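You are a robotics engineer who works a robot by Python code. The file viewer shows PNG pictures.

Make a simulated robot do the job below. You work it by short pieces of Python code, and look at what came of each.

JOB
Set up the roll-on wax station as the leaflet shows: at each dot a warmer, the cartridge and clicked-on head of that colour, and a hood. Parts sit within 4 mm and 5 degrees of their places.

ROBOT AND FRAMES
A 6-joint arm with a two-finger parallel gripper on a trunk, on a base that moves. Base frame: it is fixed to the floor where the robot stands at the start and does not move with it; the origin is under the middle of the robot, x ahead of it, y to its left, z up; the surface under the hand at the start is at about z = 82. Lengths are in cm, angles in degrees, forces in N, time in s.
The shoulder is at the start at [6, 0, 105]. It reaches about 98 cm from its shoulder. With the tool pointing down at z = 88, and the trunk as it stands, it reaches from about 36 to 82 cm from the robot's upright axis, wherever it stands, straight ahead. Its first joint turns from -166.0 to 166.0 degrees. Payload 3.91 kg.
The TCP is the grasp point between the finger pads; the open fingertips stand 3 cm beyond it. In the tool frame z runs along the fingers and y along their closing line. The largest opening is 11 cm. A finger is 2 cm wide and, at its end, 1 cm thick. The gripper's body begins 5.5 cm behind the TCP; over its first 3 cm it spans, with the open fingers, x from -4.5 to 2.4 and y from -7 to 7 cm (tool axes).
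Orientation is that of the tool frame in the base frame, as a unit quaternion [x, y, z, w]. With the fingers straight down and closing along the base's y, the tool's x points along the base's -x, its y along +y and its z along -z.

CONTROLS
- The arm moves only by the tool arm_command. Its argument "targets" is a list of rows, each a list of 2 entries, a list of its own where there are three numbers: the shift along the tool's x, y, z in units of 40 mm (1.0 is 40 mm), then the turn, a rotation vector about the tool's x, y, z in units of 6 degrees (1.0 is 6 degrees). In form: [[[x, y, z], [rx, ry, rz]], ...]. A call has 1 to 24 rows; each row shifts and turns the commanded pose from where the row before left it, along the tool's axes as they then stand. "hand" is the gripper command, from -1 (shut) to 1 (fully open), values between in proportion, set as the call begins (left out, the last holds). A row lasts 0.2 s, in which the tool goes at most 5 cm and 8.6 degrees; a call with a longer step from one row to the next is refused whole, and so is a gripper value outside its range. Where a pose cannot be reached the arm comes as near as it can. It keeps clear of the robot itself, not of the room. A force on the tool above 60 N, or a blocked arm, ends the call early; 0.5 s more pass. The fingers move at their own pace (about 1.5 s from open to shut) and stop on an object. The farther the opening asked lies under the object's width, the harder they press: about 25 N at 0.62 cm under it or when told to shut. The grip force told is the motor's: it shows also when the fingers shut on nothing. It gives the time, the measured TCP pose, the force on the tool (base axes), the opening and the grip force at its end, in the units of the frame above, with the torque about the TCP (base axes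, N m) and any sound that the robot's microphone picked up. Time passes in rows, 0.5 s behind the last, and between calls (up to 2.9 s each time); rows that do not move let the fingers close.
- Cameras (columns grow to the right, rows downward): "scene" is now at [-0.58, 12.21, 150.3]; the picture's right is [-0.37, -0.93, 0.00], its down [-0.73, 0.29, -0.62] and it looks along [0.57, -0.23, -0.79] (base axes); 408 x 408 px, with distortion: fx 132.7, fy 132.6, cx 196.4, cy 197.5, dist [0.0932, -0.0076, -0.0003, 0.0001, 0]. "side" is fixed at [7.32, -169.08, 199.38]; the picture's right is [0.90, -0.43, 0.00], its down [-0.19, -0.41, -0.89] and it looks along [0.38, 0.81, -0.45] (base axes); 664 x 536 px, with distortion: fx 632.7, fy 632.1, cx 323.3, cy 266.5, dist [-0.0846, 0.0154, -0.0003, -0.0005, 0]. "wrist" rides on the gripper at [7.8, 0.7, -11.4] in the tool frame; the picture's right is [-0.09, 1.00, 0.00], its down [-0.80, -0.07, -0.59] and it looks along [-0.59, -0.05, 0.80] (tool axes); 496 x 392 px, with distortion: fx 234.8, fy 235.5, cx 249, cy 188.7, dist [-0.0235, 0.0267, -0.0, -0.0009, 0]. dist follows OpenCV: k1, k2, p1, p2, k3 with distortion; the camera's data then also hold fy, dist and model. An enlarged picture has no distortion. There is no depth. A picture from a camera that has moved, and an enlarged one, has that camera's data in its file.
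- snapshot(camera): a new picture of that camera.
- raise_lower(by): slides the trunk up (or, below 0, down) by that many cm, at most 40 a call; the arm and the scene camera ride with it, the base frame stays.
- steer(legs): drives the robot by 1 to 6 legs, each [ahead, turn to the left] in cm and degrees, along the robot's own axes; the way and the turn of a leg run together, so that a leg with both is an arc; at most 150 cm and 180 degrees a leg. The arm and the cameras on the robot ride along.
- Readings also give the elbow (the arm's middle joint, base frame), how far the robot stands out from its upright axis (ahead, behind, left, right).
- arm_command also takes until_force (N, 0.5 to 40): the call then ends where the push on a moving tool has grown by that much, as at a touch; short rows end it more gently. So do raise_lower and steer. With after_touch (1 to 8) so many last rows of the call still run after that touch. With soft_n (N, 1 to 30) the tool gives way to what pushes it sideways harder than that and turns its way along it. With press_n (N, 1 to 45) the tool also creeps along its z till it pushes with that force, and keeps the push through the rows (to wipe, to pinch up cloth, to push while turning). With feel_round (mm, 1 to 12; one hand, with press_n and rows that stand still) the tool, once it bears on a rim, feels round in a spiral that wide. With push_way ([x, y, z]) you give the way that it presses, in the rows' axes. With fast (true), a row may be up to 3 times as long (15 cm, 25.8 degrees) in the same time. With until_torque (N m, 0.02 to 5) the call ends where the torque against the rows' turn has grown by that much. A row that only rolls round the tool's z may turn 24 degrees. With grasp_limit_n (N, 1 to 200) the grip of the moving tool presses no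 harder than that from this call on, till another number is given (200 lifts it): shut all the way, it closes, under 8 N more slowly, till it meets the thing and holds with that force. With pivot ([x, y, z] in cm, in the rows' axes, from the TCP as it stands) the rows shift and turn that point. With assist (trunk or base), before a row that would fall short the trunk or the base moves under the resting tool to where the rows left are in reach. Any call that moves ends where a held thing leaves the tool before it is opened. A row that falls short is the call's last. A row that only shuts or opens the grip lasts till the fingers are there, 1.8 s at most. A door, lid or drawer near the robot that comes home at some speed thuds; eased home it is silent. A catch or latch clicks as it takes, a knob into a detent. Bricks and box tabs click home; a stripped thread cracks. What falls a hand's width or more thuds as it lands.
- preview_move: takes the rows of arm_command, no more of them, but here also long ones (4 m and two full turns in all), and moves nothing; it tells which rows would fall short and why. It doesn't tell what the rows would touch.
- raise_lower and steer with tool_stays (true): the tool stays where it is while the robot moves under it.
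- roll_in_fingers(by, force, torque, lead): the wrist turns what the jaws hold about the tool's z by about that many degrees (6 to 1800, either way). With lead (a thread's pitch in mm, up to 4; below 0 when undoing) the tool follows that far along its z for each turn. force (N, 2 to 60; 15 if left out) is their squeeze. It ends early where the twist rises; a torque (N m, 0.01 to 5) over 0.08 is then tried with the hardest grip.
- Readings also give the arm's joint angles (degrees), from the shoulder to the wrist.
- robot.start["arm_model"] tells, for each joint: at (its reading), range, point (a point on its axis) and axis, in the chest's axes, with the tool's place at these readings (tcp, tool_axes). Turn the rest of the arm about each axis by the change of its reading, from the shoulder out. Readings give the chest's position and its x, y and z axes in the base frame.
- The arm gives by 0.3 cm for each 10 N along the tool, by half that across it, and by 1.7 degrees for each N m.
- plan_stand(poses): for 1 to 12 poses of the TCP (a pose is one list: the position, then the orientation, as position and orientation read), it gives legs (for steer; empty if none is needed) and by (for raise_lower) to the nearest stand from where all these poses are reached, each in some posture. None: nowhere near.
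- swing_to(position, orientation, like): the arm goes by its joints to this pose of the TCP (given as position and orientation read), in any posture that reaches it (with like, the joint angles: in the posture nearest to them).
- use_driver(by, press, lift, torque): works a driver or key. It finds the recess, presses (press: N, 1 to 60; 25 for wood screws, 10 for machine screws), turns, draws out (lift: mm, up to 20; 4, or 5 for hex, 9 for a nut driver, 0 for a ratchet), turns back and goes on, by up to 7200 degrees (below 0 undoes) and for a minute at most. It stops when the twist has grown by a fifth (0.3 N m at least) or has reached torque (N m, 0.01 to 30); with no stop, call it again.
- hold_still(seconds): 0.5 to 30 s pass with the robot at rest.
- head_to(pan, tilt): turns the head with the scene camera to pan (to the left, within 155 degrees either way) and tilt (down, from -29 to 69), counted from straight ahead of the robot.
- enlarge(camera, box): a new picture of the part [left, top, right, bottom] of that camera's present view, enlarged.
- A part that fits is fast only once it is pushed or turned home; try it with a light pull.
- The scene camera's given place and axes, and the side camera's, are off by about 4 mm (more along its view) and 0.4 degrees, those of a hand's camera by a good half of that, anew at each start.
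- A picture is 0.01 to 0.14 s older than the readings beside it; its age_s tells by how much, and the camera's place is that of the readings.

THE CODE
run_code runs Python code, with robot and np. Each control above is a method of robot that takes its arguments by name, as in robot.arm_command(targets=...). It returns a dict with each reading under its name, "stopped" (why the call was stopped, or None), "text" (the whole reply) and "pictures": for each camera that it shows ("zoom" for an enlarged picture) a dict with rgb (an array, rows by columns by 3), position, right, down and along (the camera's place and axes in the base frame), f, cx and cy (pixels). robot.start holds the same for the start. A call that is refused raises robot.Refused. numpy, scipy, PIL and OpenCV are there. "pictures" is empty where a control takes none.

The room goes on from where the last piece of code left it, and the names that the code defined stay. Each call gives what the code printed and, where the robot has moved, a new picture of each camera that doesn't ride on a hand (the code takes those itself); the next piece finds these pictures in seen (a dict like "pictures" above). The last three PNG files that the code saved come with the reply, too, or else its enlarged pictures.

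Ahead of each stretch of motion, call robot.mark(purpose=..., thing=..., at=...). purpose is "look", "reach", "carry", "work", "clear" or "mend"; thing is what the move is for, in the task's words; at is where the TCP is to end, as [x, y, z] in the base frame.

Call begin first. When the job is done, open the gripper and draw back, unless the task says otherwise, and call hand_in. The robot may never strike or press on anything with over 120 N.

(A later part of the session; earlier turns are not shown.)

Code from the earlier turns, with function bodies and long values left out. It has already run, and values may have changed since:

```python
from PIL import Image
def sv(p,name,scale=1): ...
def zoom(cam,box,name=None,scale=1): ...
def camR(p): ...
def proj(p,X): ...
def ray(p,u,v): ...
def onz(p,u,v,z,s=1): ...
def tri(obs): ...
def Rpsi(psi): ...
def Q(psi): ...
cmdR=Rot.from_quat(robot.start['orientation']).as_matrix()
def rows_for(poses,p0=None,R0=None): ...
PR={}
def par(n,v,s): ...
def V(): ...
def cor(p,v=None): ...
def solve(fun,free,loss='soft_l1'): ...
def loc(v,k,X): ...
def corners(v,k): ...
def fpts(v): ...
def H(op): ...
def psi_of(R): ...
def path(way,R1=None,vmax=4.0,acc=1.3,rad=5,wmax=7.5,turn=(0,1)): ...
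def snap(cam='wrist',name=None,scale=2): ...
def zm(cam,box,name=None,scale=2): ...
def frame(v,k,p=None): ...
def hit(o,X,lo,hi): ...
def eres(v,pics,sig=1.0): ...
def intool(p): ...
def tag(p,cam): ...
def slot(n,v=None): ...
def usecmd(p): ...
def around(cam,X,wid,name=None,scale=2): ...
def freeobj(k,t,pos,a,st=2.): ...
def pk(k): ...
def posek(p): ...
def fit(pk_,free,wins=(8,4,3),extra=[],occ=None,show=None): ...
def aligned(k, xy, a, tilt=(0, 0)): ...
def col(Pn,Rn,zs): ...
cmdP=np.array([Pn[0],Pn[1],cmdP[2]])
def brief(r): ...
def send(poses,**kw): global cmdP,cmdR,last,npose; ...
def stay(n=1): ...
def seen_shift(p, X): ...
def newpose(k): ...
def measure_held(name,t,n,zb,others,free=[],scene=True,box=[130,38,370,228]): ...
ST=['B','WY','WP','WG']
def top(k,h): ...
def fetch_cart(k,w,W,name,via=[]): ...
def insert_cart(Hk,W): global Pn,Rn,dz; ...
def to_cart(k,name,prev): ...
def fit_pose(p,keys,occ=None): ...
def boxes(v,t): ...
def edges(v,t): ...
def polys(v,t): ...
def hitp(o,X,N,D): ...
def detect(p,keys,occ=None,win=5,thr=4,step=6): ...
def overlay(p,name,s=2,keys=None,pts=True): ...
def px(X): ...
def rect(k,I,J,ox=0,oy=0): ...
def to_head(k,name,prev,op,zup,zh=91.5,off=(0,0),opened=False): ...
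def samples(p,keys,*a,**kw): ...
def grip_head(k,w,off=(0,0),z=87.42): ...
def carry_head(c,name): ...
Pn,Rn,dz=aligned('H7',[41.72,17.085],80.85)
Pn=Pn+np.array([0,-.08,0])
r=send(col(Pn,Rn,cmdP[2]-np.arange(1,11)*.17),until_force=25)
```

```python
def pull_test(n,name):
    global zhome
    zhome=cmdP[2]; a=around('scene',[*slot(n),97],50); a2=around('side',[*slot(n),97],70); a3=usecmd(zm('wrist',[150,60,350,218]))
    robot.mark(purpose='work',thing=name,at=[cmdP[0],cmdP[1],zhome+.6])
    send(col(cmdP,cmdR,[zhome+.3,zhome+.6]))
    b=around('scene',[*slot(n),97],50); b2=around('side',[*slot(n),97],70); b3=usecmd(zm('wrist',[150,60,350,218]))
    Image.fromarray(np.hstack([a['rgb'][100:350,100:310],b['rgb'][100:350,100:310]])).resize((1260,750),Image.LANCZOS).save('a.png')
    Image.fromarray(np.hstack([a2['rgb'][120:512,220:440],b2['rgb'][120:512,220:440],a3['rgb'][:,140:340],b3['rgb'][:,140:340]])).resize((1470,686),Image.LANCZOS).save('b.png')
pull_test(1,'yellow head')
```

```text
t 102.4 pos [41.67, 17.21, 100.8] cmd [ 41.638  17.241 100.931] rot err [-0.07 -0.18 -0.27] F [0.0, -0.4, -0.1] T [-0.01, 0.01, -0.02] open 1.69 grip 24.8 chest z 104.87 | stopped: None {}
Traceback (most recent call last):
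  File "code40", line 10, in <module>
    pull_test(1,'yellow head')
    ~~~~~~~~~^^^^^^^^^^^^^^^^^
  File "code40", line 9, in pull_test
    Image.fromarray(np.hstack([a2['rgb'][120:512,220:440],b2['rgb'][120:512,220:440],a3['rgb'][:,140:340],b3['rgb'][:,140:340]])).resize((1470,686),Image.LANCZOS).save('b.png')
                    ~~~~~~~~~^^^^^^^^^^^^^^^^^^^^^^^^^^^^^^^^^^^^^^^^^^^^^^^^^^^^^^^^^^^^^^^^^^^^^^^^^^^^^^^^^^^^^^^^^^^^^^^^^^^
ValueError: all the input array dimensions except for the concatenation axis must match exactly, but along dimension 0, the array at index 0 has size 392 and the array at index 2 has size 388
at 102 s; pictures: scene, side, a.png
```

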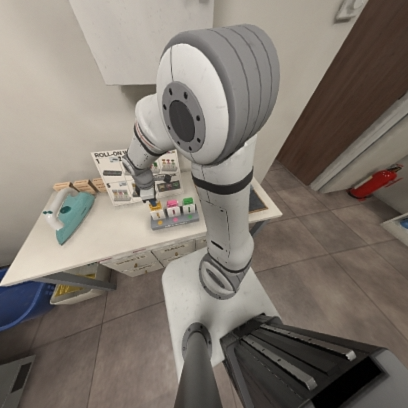

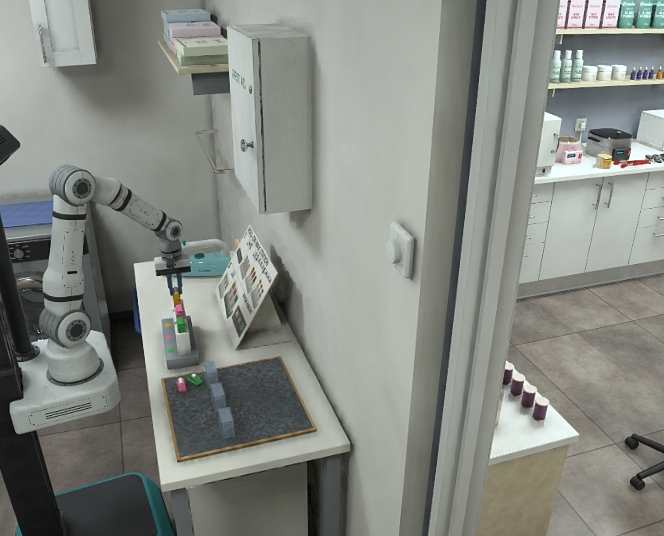

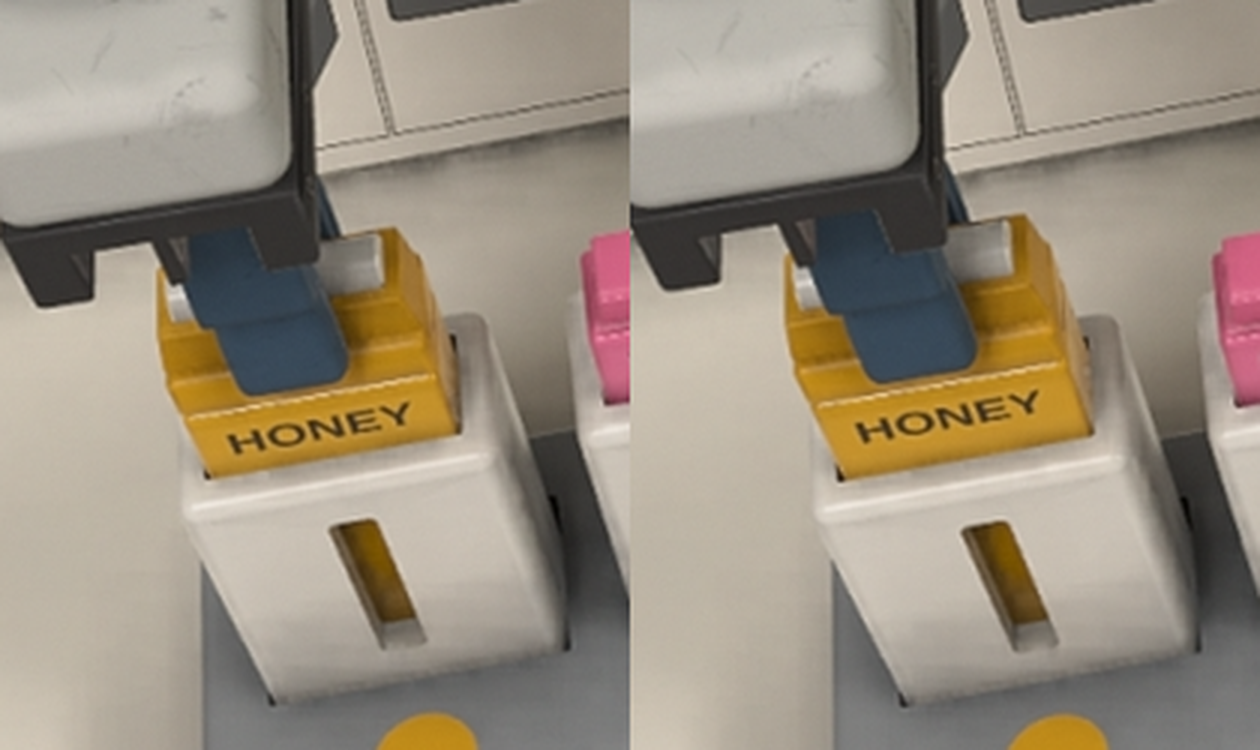

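```python
def pull_test(n,name):
    global zhome,PT
    zhome=cmdP[2]; a=around('scene',[*slot(n),97],50); a2=around('side',[*slot(n),97],70); a3=usecmd(zm('wrist',[150,60,350,218]))
    robot.mark(purpose='work',thing=name,at=[cmdP[0],cmdP[1],zhome+.6])
    send(col(cmdP,cmdR,[zhome+.3,zhome+.6]))
    b=around('scene',[*slot(n),97],50); b2=around('side',[*slot(n),97],70); b3=usecmd(zm('wrist',[150,60,350,218])); PT=(a,a2,a3,b,b2,b3)
    Image.fromarray(np.hstack([a['rgb'][100:350,100:310],b['rgb'][100:350,100:310]])).resize((1260,750),Image.LANCZOS).save('a.png')
    Image.fromarray(np.hstack([a2['rgb'][120:500,220:440],b2['rgb'][120:500,220:440],a3['rgb'][:380,140:340],b3['rgb'][:380,140:340]])).resize((1470,665),Image.LANCZOS).save('b.png')
def set_back(name):
    robot.mark(purpose='work',thing=name,at=[cmdP[0],cmdP[1],zhome-.05])
    send(col(cmdP,cmdR,[zhome+.25,zhome-.05]))
set_back('yellow head')
to_head('rP','pink head','yellow head',3.2,104.5)
w7=usecmd(zm('wrist',[160,60,340,202])); v=V()
fit_pose(w7,['rP','rG']); print(seen_shift(w7,[v['rPx'],v['rPy'],85])); overlay(w7,'a.png')
st1=around('scene',[*slot(0),92],66,'b.png')
```

```text
t 103.1 pos [41.72, 17.28, 100.24] cmd [ 41.638  17.241 100.281] rot err [-0.08 -0.34 -0.27] F [0.1, 0.3, 3.1] T [-0.04, 0.06, 0.01] open 1.69 grip 25.0 chest z 104.88 | stopped: None {}
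t 103.7 pos [41.57, 17.32, 100.16] cmd [ 41.638  17.241 100.281] rot err [-0.07 -0.18 -0.27] F [-0.7, -0.5, 0.2] T [0.01, 0.03, 0.0] open 3.18 grip 0.1 chest z 104.87 | stopped: None {'mean force': [0.02, -0.02, 0.84]}
t 106.9 pos [34.16, -14.32, 91.34] cmd [ 34.286 -14.203  91.5  ] rot err [-0.08  0.09 -0.37] F [0.4, -0.7, -0.5] T [-0.01, 0.03, 0.01] open 3.18 grip 0.2 chest z 104.87 | stopped: None {}
score 144.6 of 177 {'p46t0': 0.19, 'p46t1': -0.2, 'p46t2': -0.04, 'p46r0': 0.06, 'p46r1': -0.03, 'p46r2': 0.1}
[ 34.41  -14.09   85.096]
at 107 s; pictures: scene, side, a.png, b.png
```

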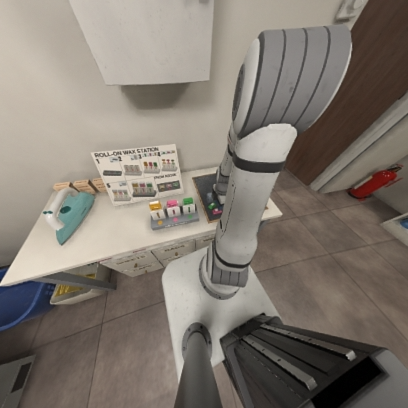

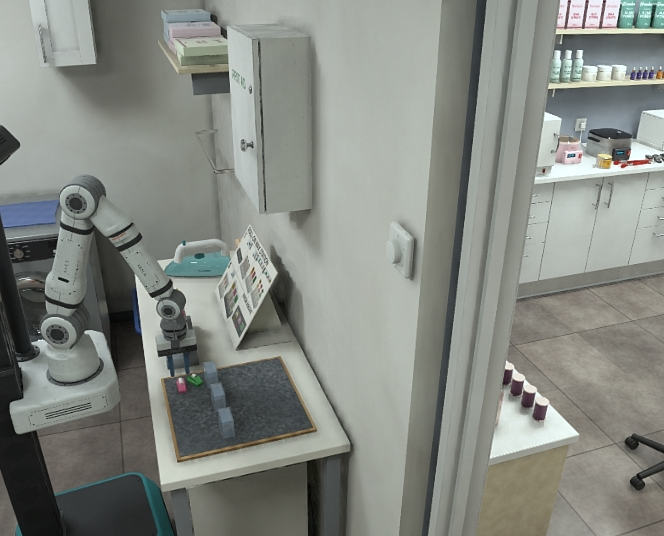

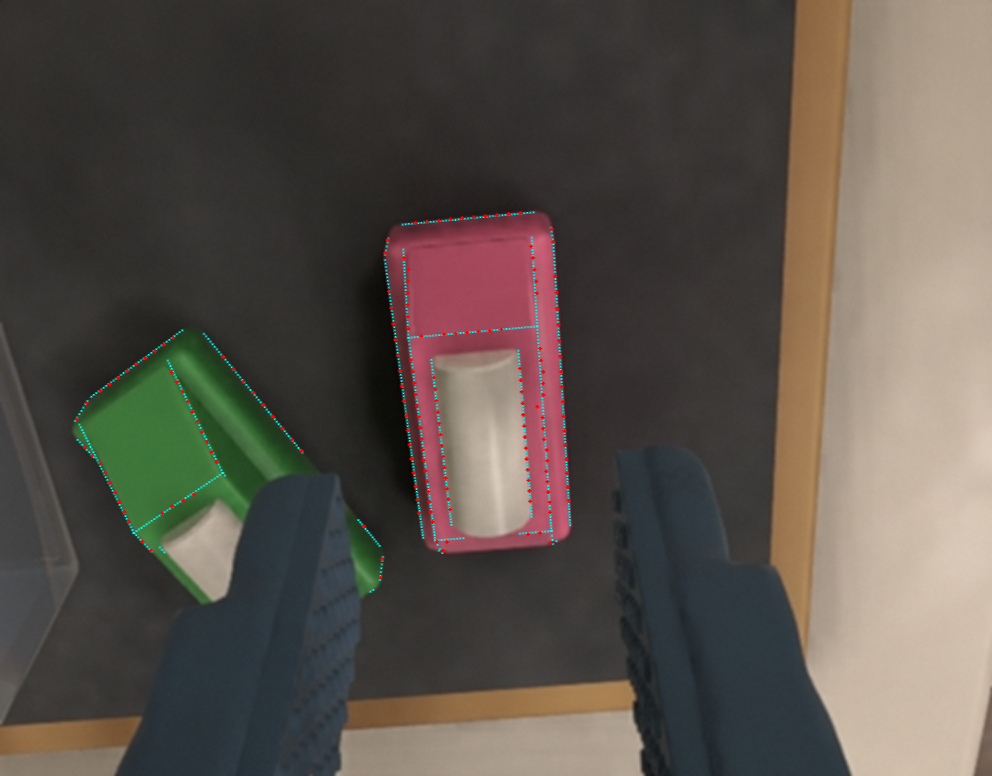

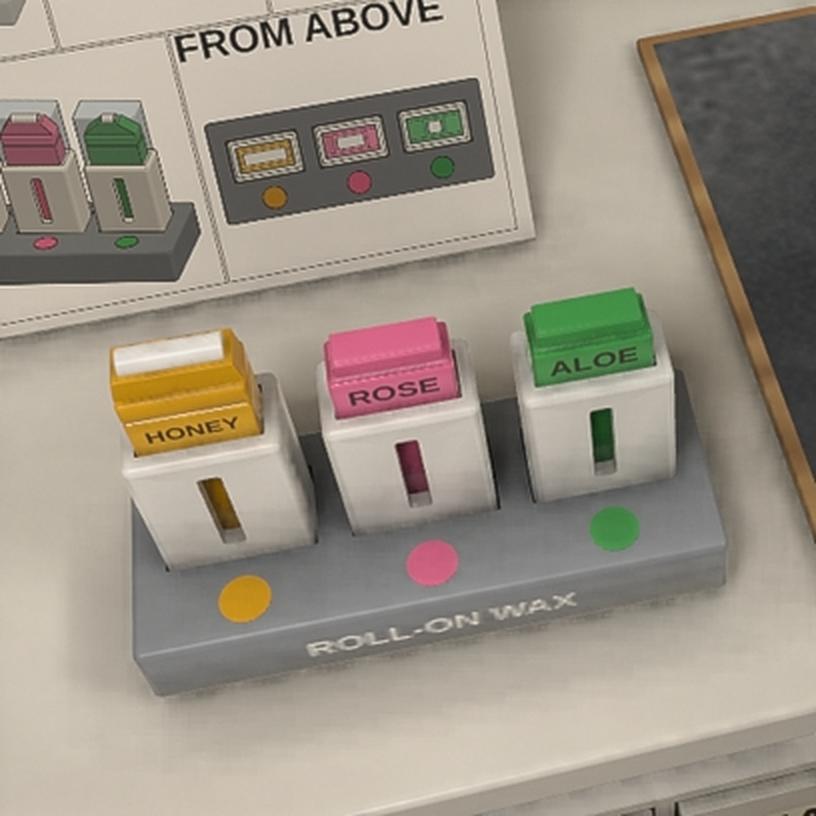

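```python
freeobj('RY','rY',[41.7,17.15,96.2],80.85,.4); par('RYz',96.2,.03); ST.append('RY')
fit([(st1,ST)],pk('RY')+pk('WY')+pk('CP')+pk('CG'),wins=(3,3),show=['RYx','RYy','CPx','CPy','CGx','CGy'])
r=grip_head('rP',w7,z=87.33)
assert 1.6<r['opening']<1.85
carry_head('P','pink head')
def measure_held(name,t,n,zb,others,free=[],scene=True,box=[130,38,370,228],extra=[],st=.4,wins=(6,4,3)):
    xy=slot(n); freeobj(name,t,[cmdP[0],cmdP[1],zb],psi_of(cmdR)-180,st)
    a=usecmd(zm('wrist',box)); b=around('side',[*xy,zb+1],111); K=[name]+others; L=[(a,K),(b,K)]
    c=around('scene',[*xy,zb+1],66)
    if scene: L.append((c,K))
    fit(L,pk(name)+posek(a),wins=wins[:-1],show=pk(name))
    fit(L,pk(name)+posek(a)+sum([pk(o) for o in free],[]),wins=wins[-1:]*2,extra=extra)
    c['keys']=K
    overlay(a,'a.png');overlay(b,'b.png',1.5);overlay(c,'c.png',2); return a,b,c
m9=measure_held('H9','rP',0,97.8,ST,free=['CP','WP'],box=[150,60,350,218],extra=[st1]); print(top('CP',11.96))
```

```text
n [179] med [0.17]
{'RYx': (41.65, 0.03), 'RYy': (17.11, 0.02), 'CPx': (40.6, 0.08), 'CPy': (9.26, 0.08), 'CGx': (39.03, 0.08), 'CGy': (1.27, 0.08)}
grip at [ 34.41  -14.09   87.426]
t 109.0 pos [34.35, -14.13, 87.29] cmd [ 34.41  -14.09   87.426] rot err [-0.08  0.09 -0.37] F [-0.3, -0.1, 0.5] T [-0.01, 0.0, -0.03] open 3.18 grip 0.0 chest z 104.87 | stopped: None {}
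t 109.8 pos [34.34, -14.08, 87.39] cmd [ 34.41  -14.09   87.426] rot err [-0.08  0.09 -0.37] F [-1.0, 0.3, 0.5] T [0.0, 0.0, 0.01] open 1.7 grip 24.8 chest z 104.87 | stopped: None {'mean force': [0.06, -0.29, -0.02]}
t 112.8 pos [40.54, 9.24, 101.64] cmd [ 40.6     9.266 101.9  ] rot err [ 0.06 -0.25 -0.22] F [0.6, 0.0, -0.2] T [0.01, 0.01, -0.03] open 1.71 grip 25.4 chest z 104.87 | stopped: None {}
n [164, 175, 172] med [0.19, 0.5, 0.23]
{'H9x': (40.52, 0.01), 'H9y': (9.12, 0.01), 'H9z': (97.58, 0.02), 'H9a': (80.74, 0.21), 'H9u': (-0.46, 0.25), 'H9v': (0.09, 0.27)}
n [162, 184, 169] med [0.16, 0.5, 0.22, 0.17]
{'H9x': (40.52, 0.01), 'H9y': (9.13, 0.01), 'H9z': (97.57, 0.02), 'H9a': (80.65, 0.22), 'H9u': (-0.5, 0.25), 'H9v': (0.17, 0.26), 'p49t0': (0.12, 0.02), 'p49t1': (-0.1, 0.04), 'p49t2': (0.06, 0.02), 'p49r0': (0.05, 0.11), 'p49r1': (0.08, 0.06), 'p49r2': (0.02, 0.09), 'CPx': (40.59, 0.07), 'CPy': (9.26, 0.07), 'CPz': (85.04, 0.02), 'CPa': (80.82, 0.48), 'CPu': (-0.04, 0.38), 'CPv': (0.02, 0.37), 'WPx': (40.46, 0.02), 'WPy': (9.24, 0.02), 'WPz': (83.66, 0.02), 'WPa': (81.14, 0.19), 'WPu': (0.07, 0.18), 'WPv': (0.23, 0.14)}
[40.597  9.265 97.   ]
at 113 s; pictures: scene, side, a.png, b.png, c.png
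```

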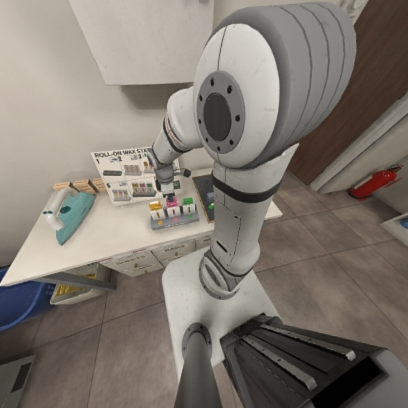

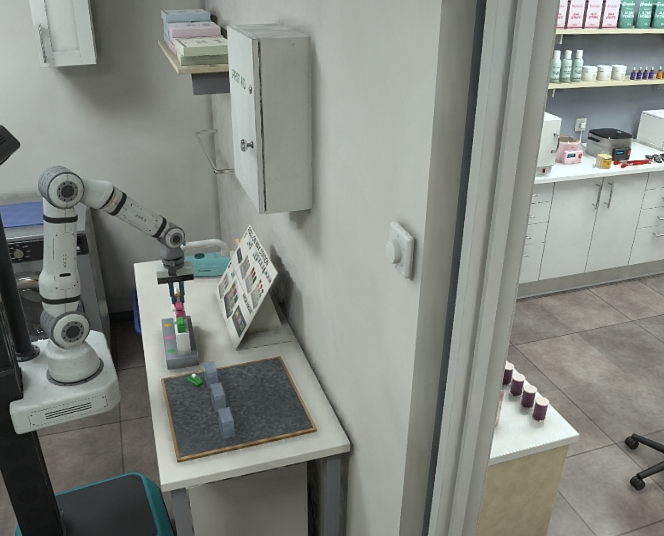

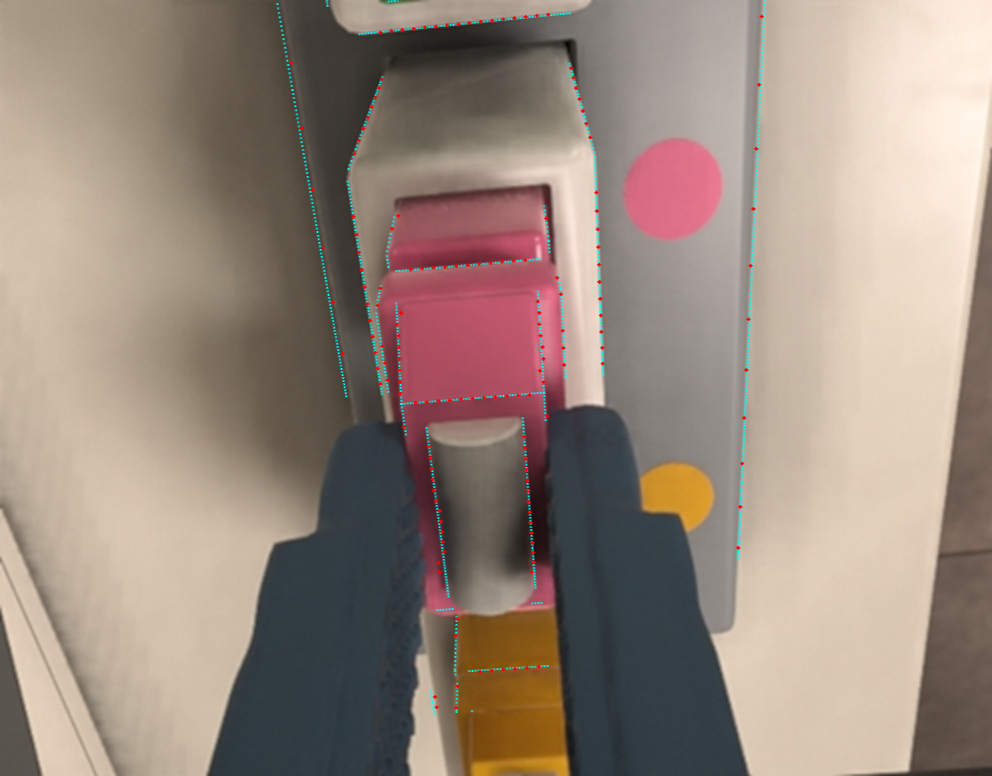

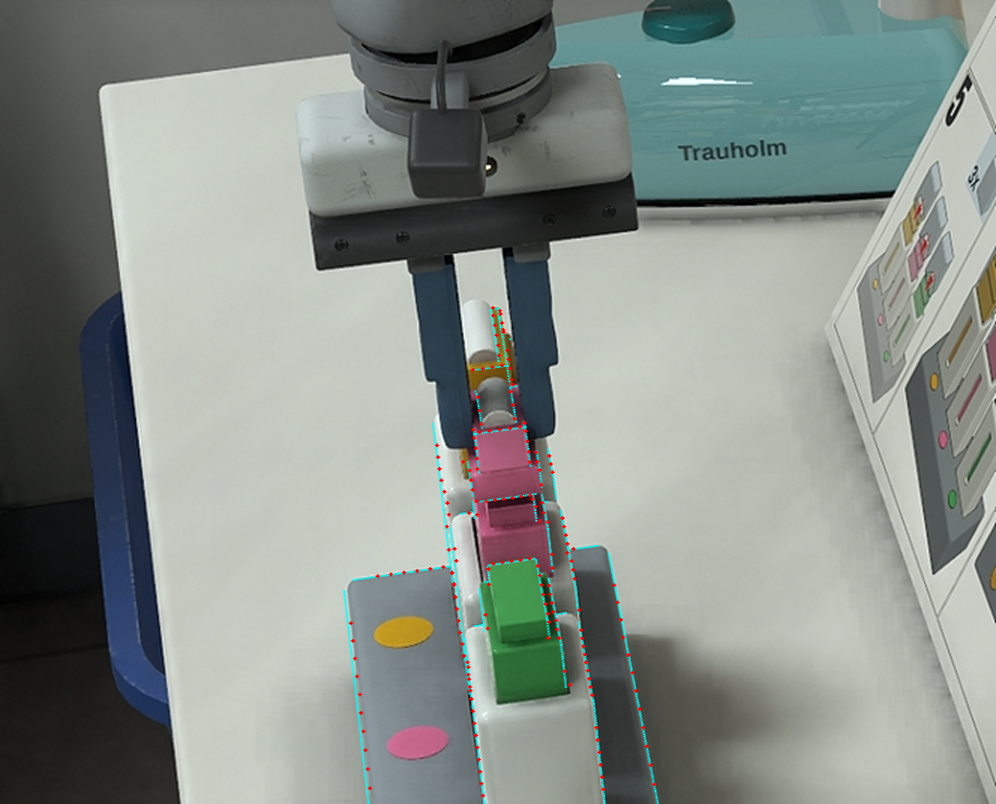

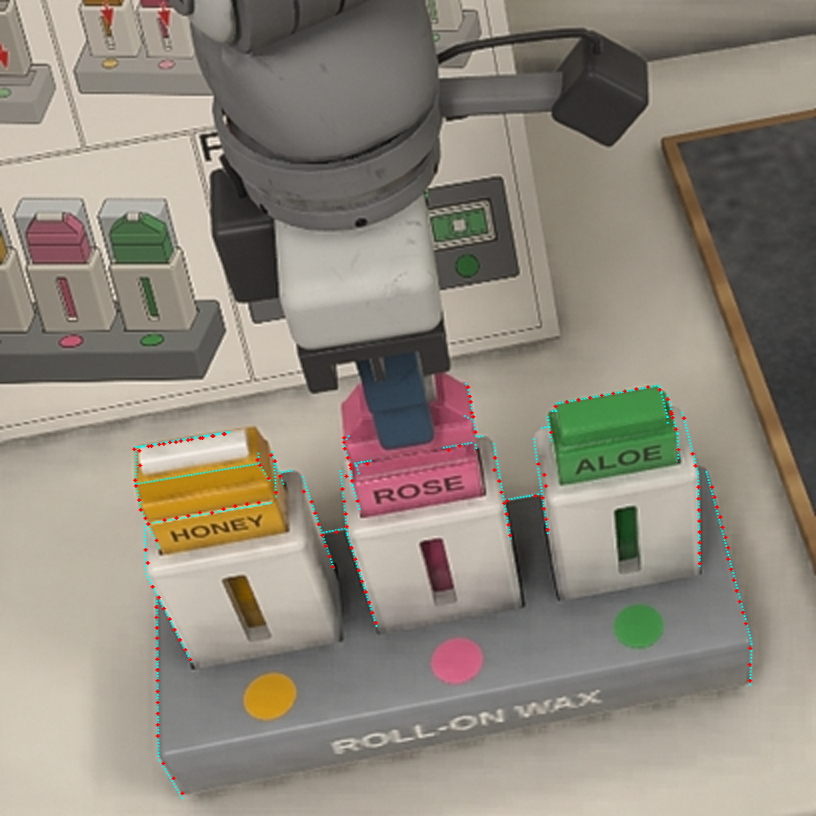

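```python
def press_head(Hk,xy,a,name):
    global Pn,Rn,dz
    PR[Hk+'u'][0]*=.3; PR[Hk+'v'][0]*=.3
    Pn,Rn,dz=aligned(Hk,xy,a)
    robot.mark(purpose='work',thing=name,at=[Pn[0],Pn[1],96.2+dz])
    r=send(col(Pn,Rn,np.r_[97.35,97.1,np.arange(96.85,94.7,-.19)]+dz),until_force=25)
    print('head bottom',r['position'][2]-dz,'(home 96.2)'); return r
r=press_head('H9',[40.57,9.23],80.95,'pink head')
if r.get('heard') and r['position'][2]-dz<96.45: pull_test(0,'pink head')
else: sb=around('side',[*slot(0),97],70,'a.png',1.4); cb=around('scene',[*slot(0),97],50,'b.png')
```

```text
shift [0.044 0.094 0.   ] turn [ 0.149 -0.049  0.298] tcp above bottom 4.330909052873949
t 116.0 pos [40.73, 9.44, 100.36] cmd [ 40.644   9.359 100.359] rot err [-0.25 -0.19 -0.04] F [-0.3, 1.7, 2.5] T [0.05, 0.03, -0.01] open 1.67 grip 25.6 chest z 104.85 | stopped: stopped in row 14: the force on the tool changed by as much as was asked; the commanded pose now lies on the row's line, as far along as the tool got {'heard': 'snap'}
head bottom 96.02909094712605 (home 96.2)
t 116.7 pos [40.61, 9.31, 100.82] cmd [ 40.644   9.359 100.959] rot err [-0.16 -0.11  0.13] F [-0.7, -0.1, -1.7] T [0.04, 0.05, -0.01] open 1.67 grip 24.7 chest z 104.87 | stopped: None {}
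at 117 s; pictures: scene, side, a.png, b.png
```

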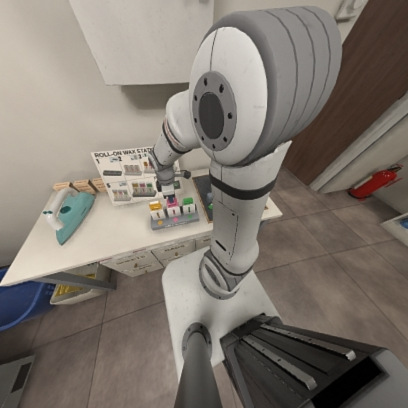

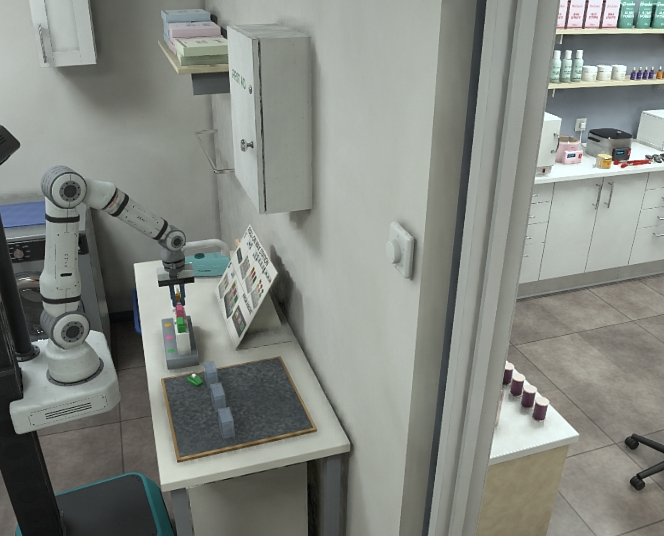

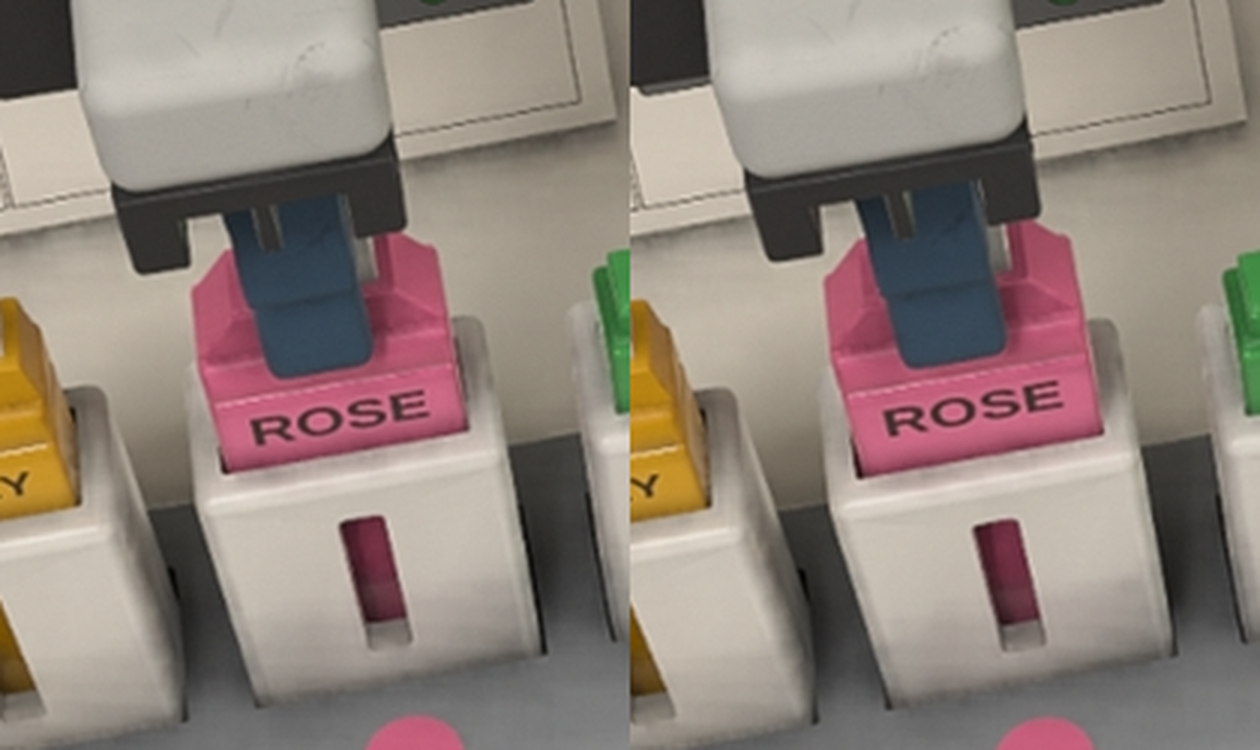

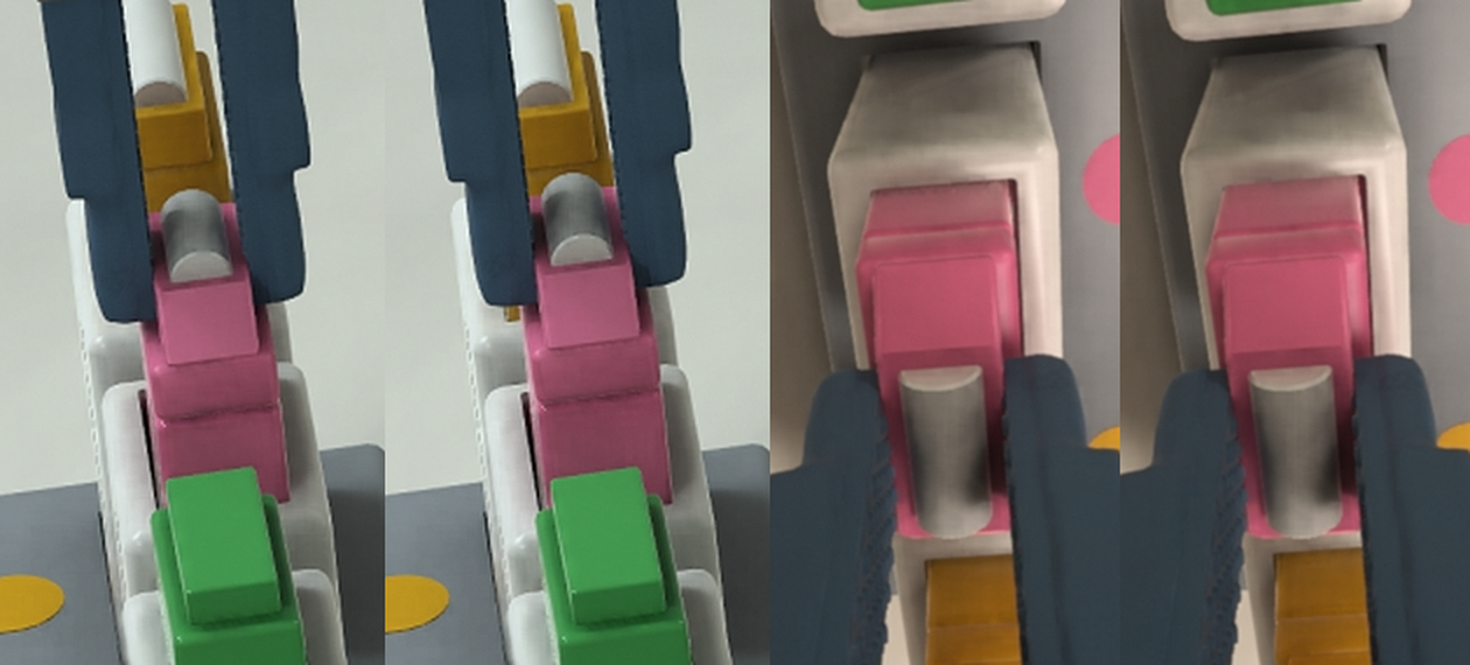

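```python
zhome+=.05
set_back('pink head')
to_head('rG','green head','pink head',2.55,105,zh=92.5,off=(1.0,0))
w8=usecmd(zm('wrist',[140,50,340,208])); v=V()
fit_pose(w8,['rG','h1']); print(seen_shift(w8,[v['rGx'],v['rGy'],85])); overlay(w8,'a.png')
st1=around('scene',[*slot(0),92],66,'b.png'); s_=around('side',[*cmdP[:2],88],111,'c.png',1.5)
```

```text
t 117.4 pos [40.67, 9.4, 100.38] cmd [ 40.644   9.359 100.359] rot err [-0.25 -0.19  0.13] F [-1.1, -0.4, 3.4] T [-0.02, 0.03, -0.05] open 1.67 grip 24.6 chest z 104.88 | stopped: None {}
t 118.2 pos [40.72, 9.35, 100.28] cmd [ 40.644   9.359 100.359] rot err [-0.25 -0.19  0.13] F [0.7, 0.3, 0.3] T [-0.02, -0.02, -0.02] open 2.59 grip 0.0 chest z 104.87 | stopped: None {'mean force': [-0.17, 0.03, 1.46]}
t 121.2 pos [38.21, -12.42, 92.43] cmd [ 38.236 -12.321  92.5  ] rot err [0.06 0.1  0.11] F [-0.2, -0.1, -0.2] T [0.01, 0.01, 0.04] open 2.59 grip 0.0 chest z 104.87 | stopped: None {}
score 121.7 of 169 {'p54t0': 0.27, 'p54t1': -0.12, 'p54t2': -0.03, 'p54r0': -0.06, 'p54r1': -0.02, 'p54r2': 0.15}
[ 38.757 -13.122  85.036]
at 121 s; pictures: scene, side, a.png, b.png, c.png
```

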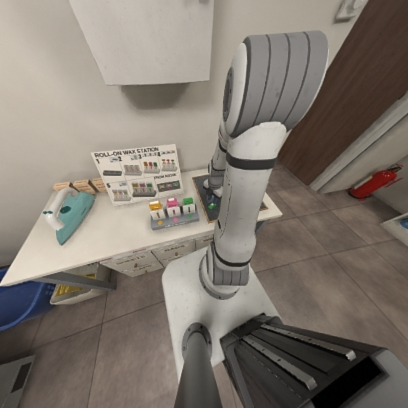

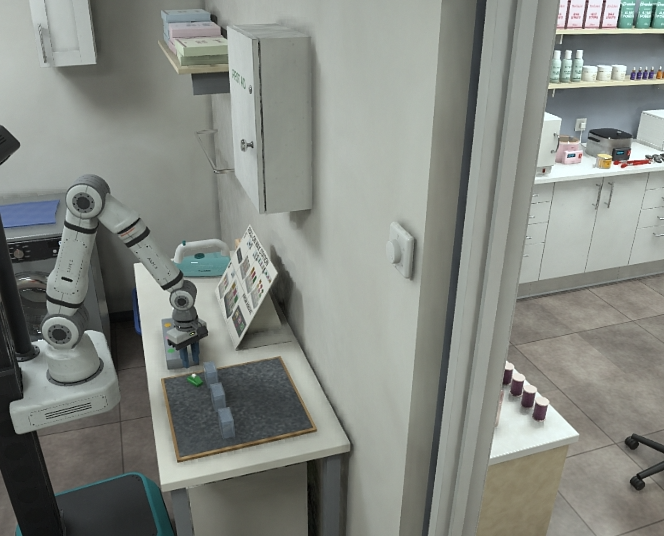

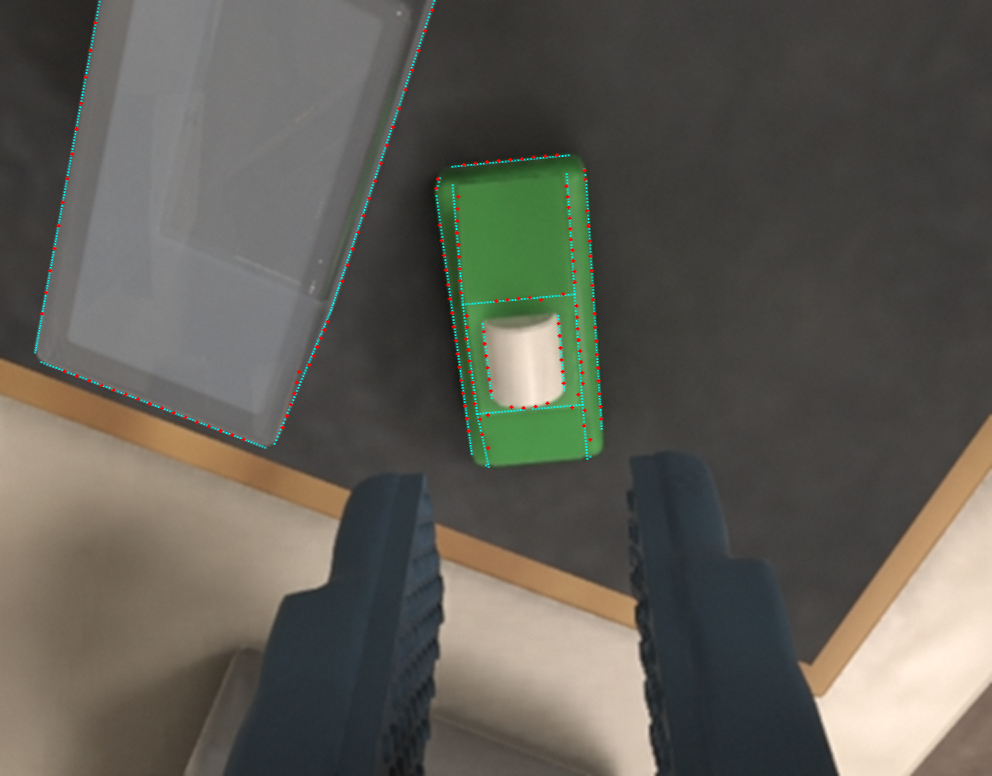

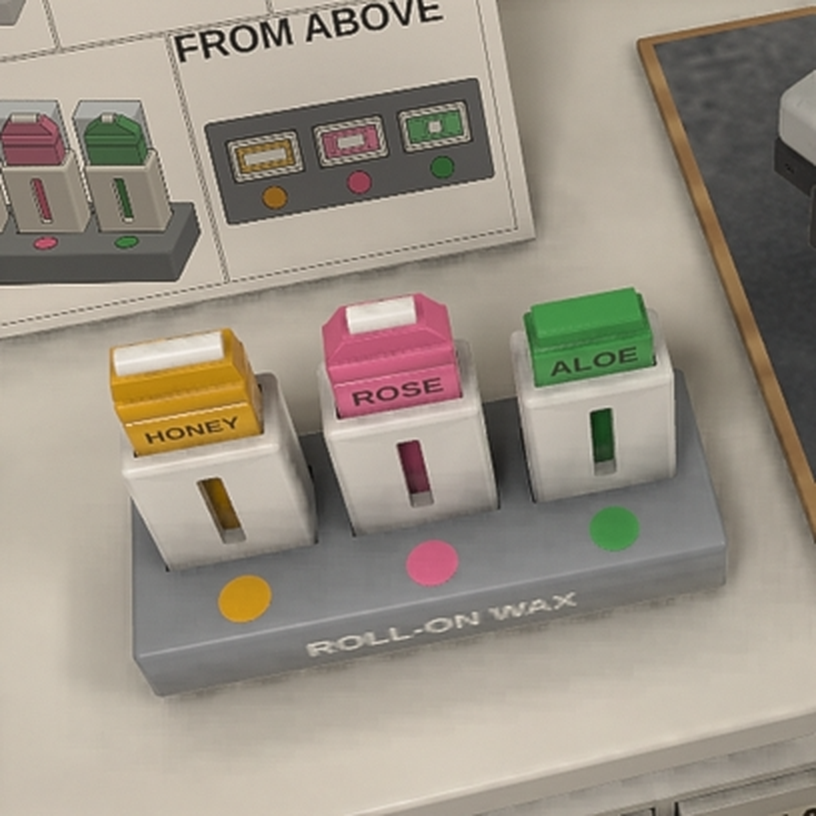

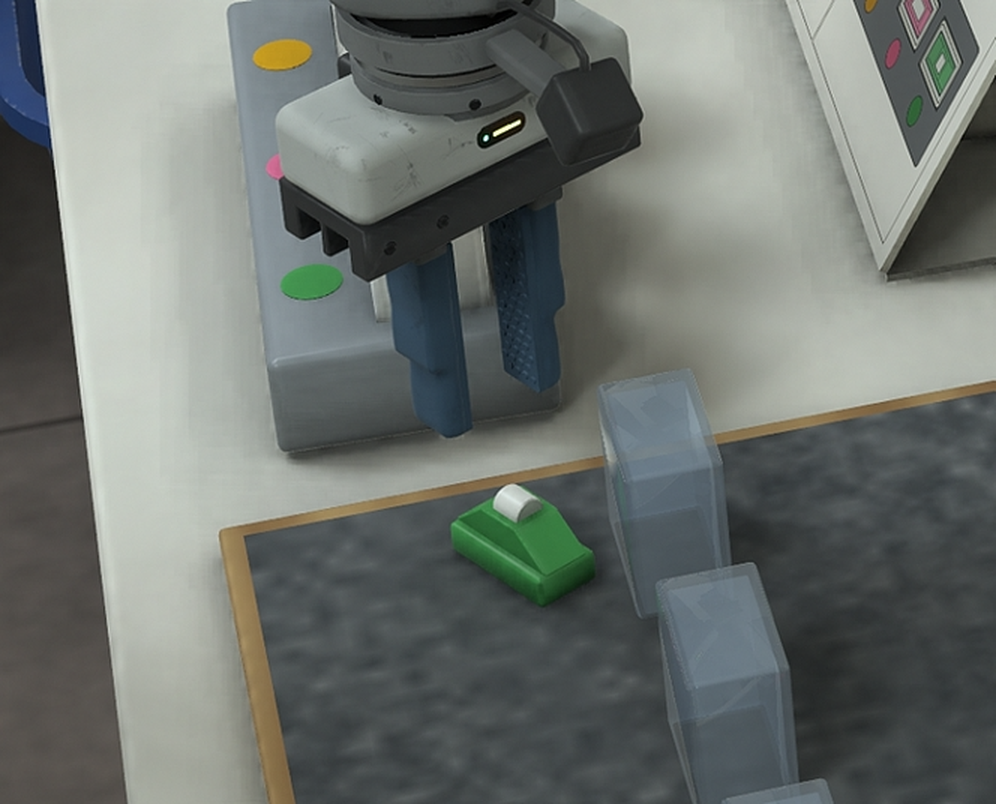

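```python
freeobj('RP','rP',[40.55,9.25,96.2],80.9,.4); par('RPz',96.2,.03); ST.append('RP')
fit([(st1,ST)],pk('RP')+pk('WP')+pk('CP')+pk('CG'),wins=(3,3),show=['RPx','RPy','CGx','CGy'])
r=grip_head('rG',w8,off=(.2,.1),z=87.33)
assert 1.6<r['opening']<1.85
carry_head('G','green head')
m10=measure_held('H10','rG',-1,97.75,ST,free=['CG','WG'],box=[150,60,350,218],extra=[st1],wins=(9,6,4,3)); print(top('CG',11.96))
```

```text
n [202] med [0.29]
{'RPx': (40.54, 0.03), 'RPy': (9.13, 0.02), 'CGx': (39.04, 0.08), 'CGy': (1.28, 0.08)}
grip at [ 38.587 -12.976  87.366]
t 123.8 pos [38.45, -13.07, 87.41] cmd [ 38.587 -12.976  87.366] rot err [0.06 0.1  0.11] F [0.4, -0.4, -0.1] T [-0.05, -0.02, 0.01] open 2.59 grip 0.0 chest z 104.87 | stopped: None {}
t 124.6 pos [38.46, -13.08, 87.4] cmd [ 38.587 -12.976  87.366] rot err [0.06 0.1  0.11] F [0.5, -1.0, 0.3] T [-0.03, 0.01, 0.01] open 1.7 grip 24.6 chest z 104.87 | stopped: None {'mean force': [0.2, -0.04, -0.31]}
t 127.0 pos [39.13, 1.21, 101.88] cmd [ 39.044   1.292 101.9  ] rot err [ 0.09  0.07 -0.15] F [-0.9, 0.3, -0.7] T [-0.02, 0.02, 0.01] open 1.71 grip 24.9 chest z 104.87 | stopped: None {}
n [137, 144, 151] med [0.31, 0.55, 0.43]
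{'H10x': (39.04, 0.02), 'H10y': (1.0, 0.02), 'H10z': (97.74, 0.03), 'H10a': (81.11, 0.26), 'H10u': (-0.21, 0.29), 'H10v': (0.42, 0.3)}
n [133, 136, 150] med [0.24, 0.43, 0.37, 0.31]
{'H10x': (39.03, 0.02), 'H10y': (1.02, 0.02), 'H10z': (97.72, 0.02), 'H10a': (81.02, 0.26), 'H10u': (-0.26, 0.29), 'H10v': (0.39, 0.3), 'p57t0': (0.03, 0.03), 'p57t1': (-0.17, 0.04), 'p57t2': (-0.08, 0.03), 'p57r0': (-0.0, 0.12), 'p57r1': (0.03, 0.08), 'p57r2': (-0.12, 0.09), 'CGx': (39.05, 0.07), 'CGy': (1.26, 0.07), 'CGz': (85.04, 0.02), 'CGa': (80.8, 0.47), 'CGu': (-0.12, 0.38), 'CGv': (-0.07, 0.36), 'WGx': (39.1, 0.02), 'WGy': (1.26, 0.02), 'WGz': (83.66, 0.02), 'WGa': (81.0, 0.13), 'WGu': (-0.04, 0.19), 'WGv': (-0.08, 0.11)}
[39.035  1.284 97.   ]
at 127 s; pictures: scene, side, a.png, b.png, c.png
```

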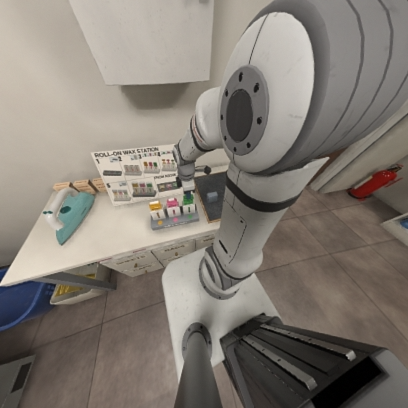

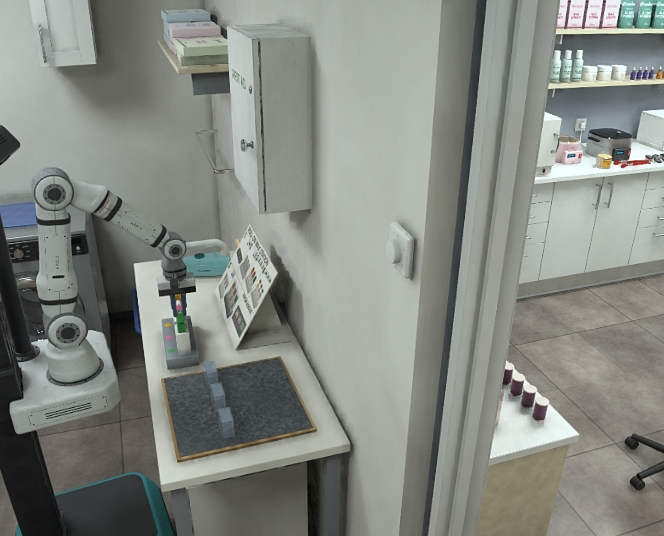

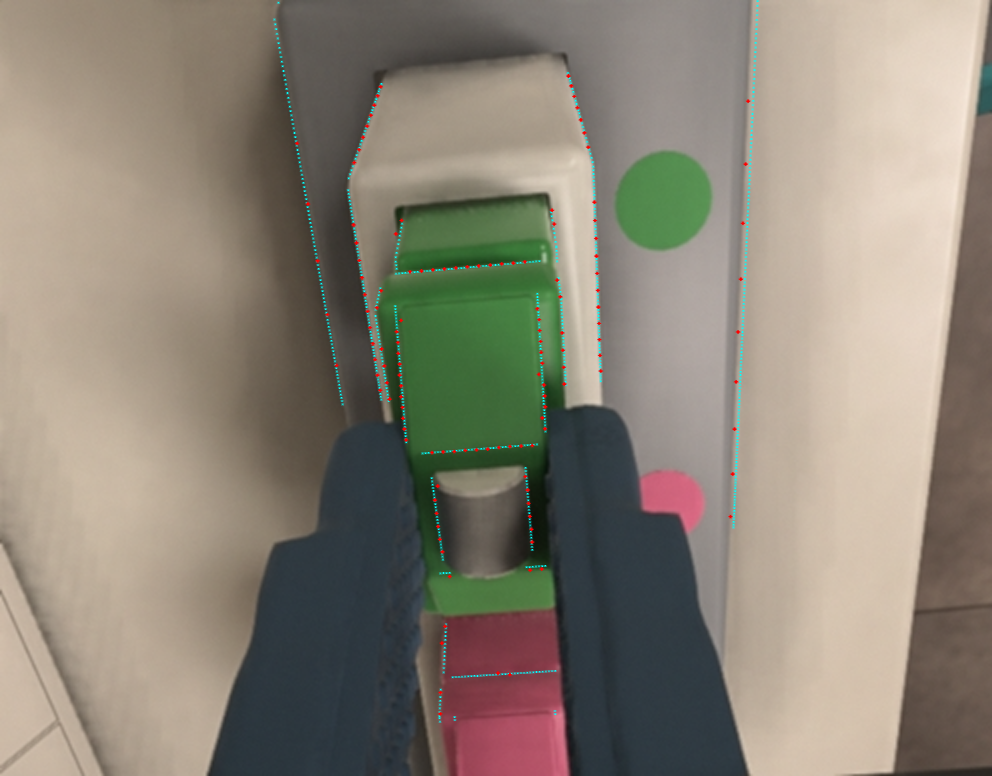

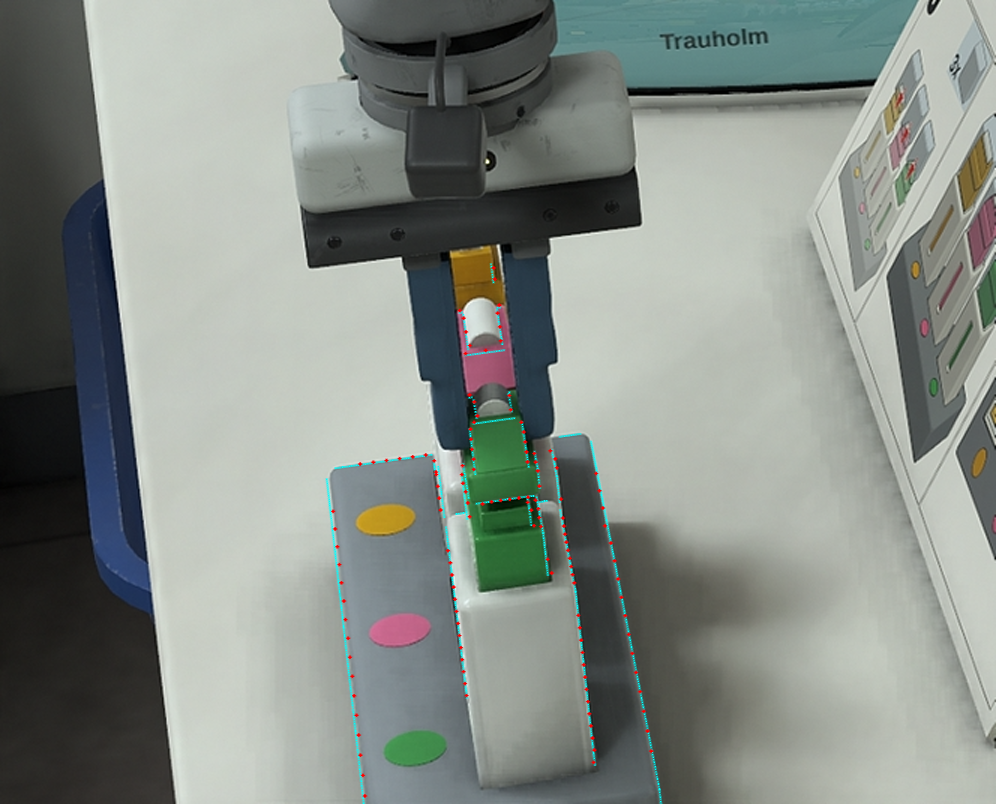

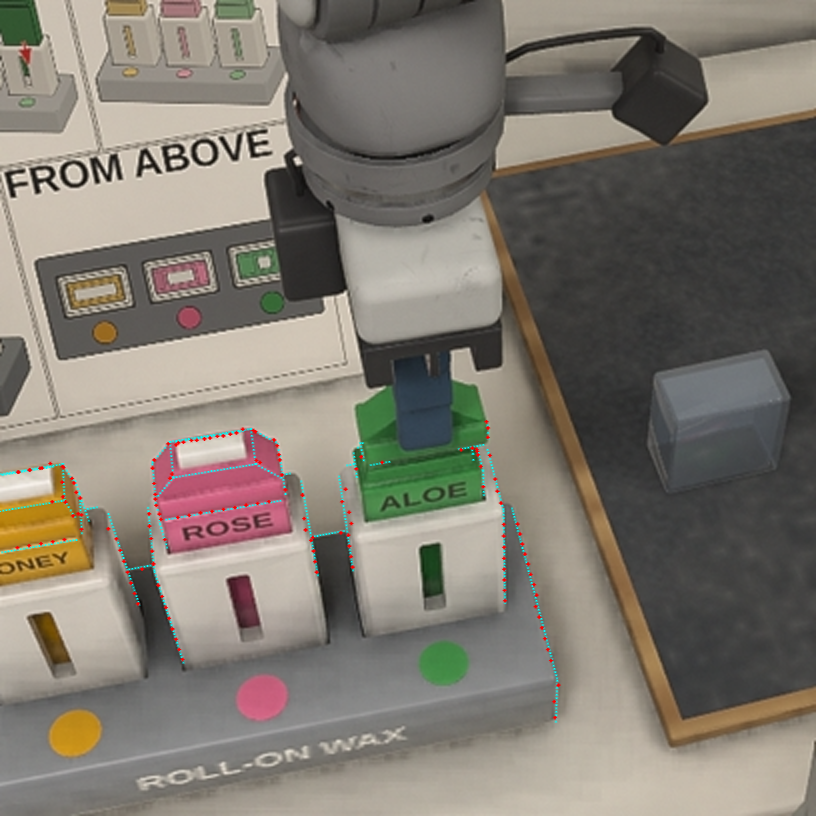

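```python
r=press_head('H10',[39.06,1.27],80.85,'green head')
if r.get('heard') and r['position'][2]-dz<96.45: pull_test(-1,'green head')
else: sb=around('side',[*slot(-1),97],70,'a.png',1.4); cb=around('scene',[*slot(-1),97],50,'b.png')
```

```text
shift [0.018 0.248 0.   ] turn [ 0.078 -0.117 -0.172] tcp above bottom 4.179511816834392
t 130.2 pos [39.0, 1.39, 100.35] cmd [ 39.061   1.54  100.35 ] rot err [-0.1  -0.21 -0.14] F [0.6, -0.7, 2.4] T [0.03, -0.03, -0.01] open 1.71 grip 24.9 chest z 104.85 | stopped: stopped in row 13: the force on the tool changed by as much as was asked; the commanded pose now lies on the row's line, as far along as the tool got {'heard': 'snap'}
head bottom 96.1704881831656 (home 96.2)
t 130.9 pos [38.99, 1.51, 100.97] cmd [ 39.061   1.54  100.95 ] rot err [-0.02 -0.13 -0.14] F [-0.2, -0.4, -1.3] T [-0.02, -0.04, 0.01] open 1.71 grip 25.1 chest z 104.87 | stopped: None {}
at 131 s; pictures: scene, side, a.png, b.png
```

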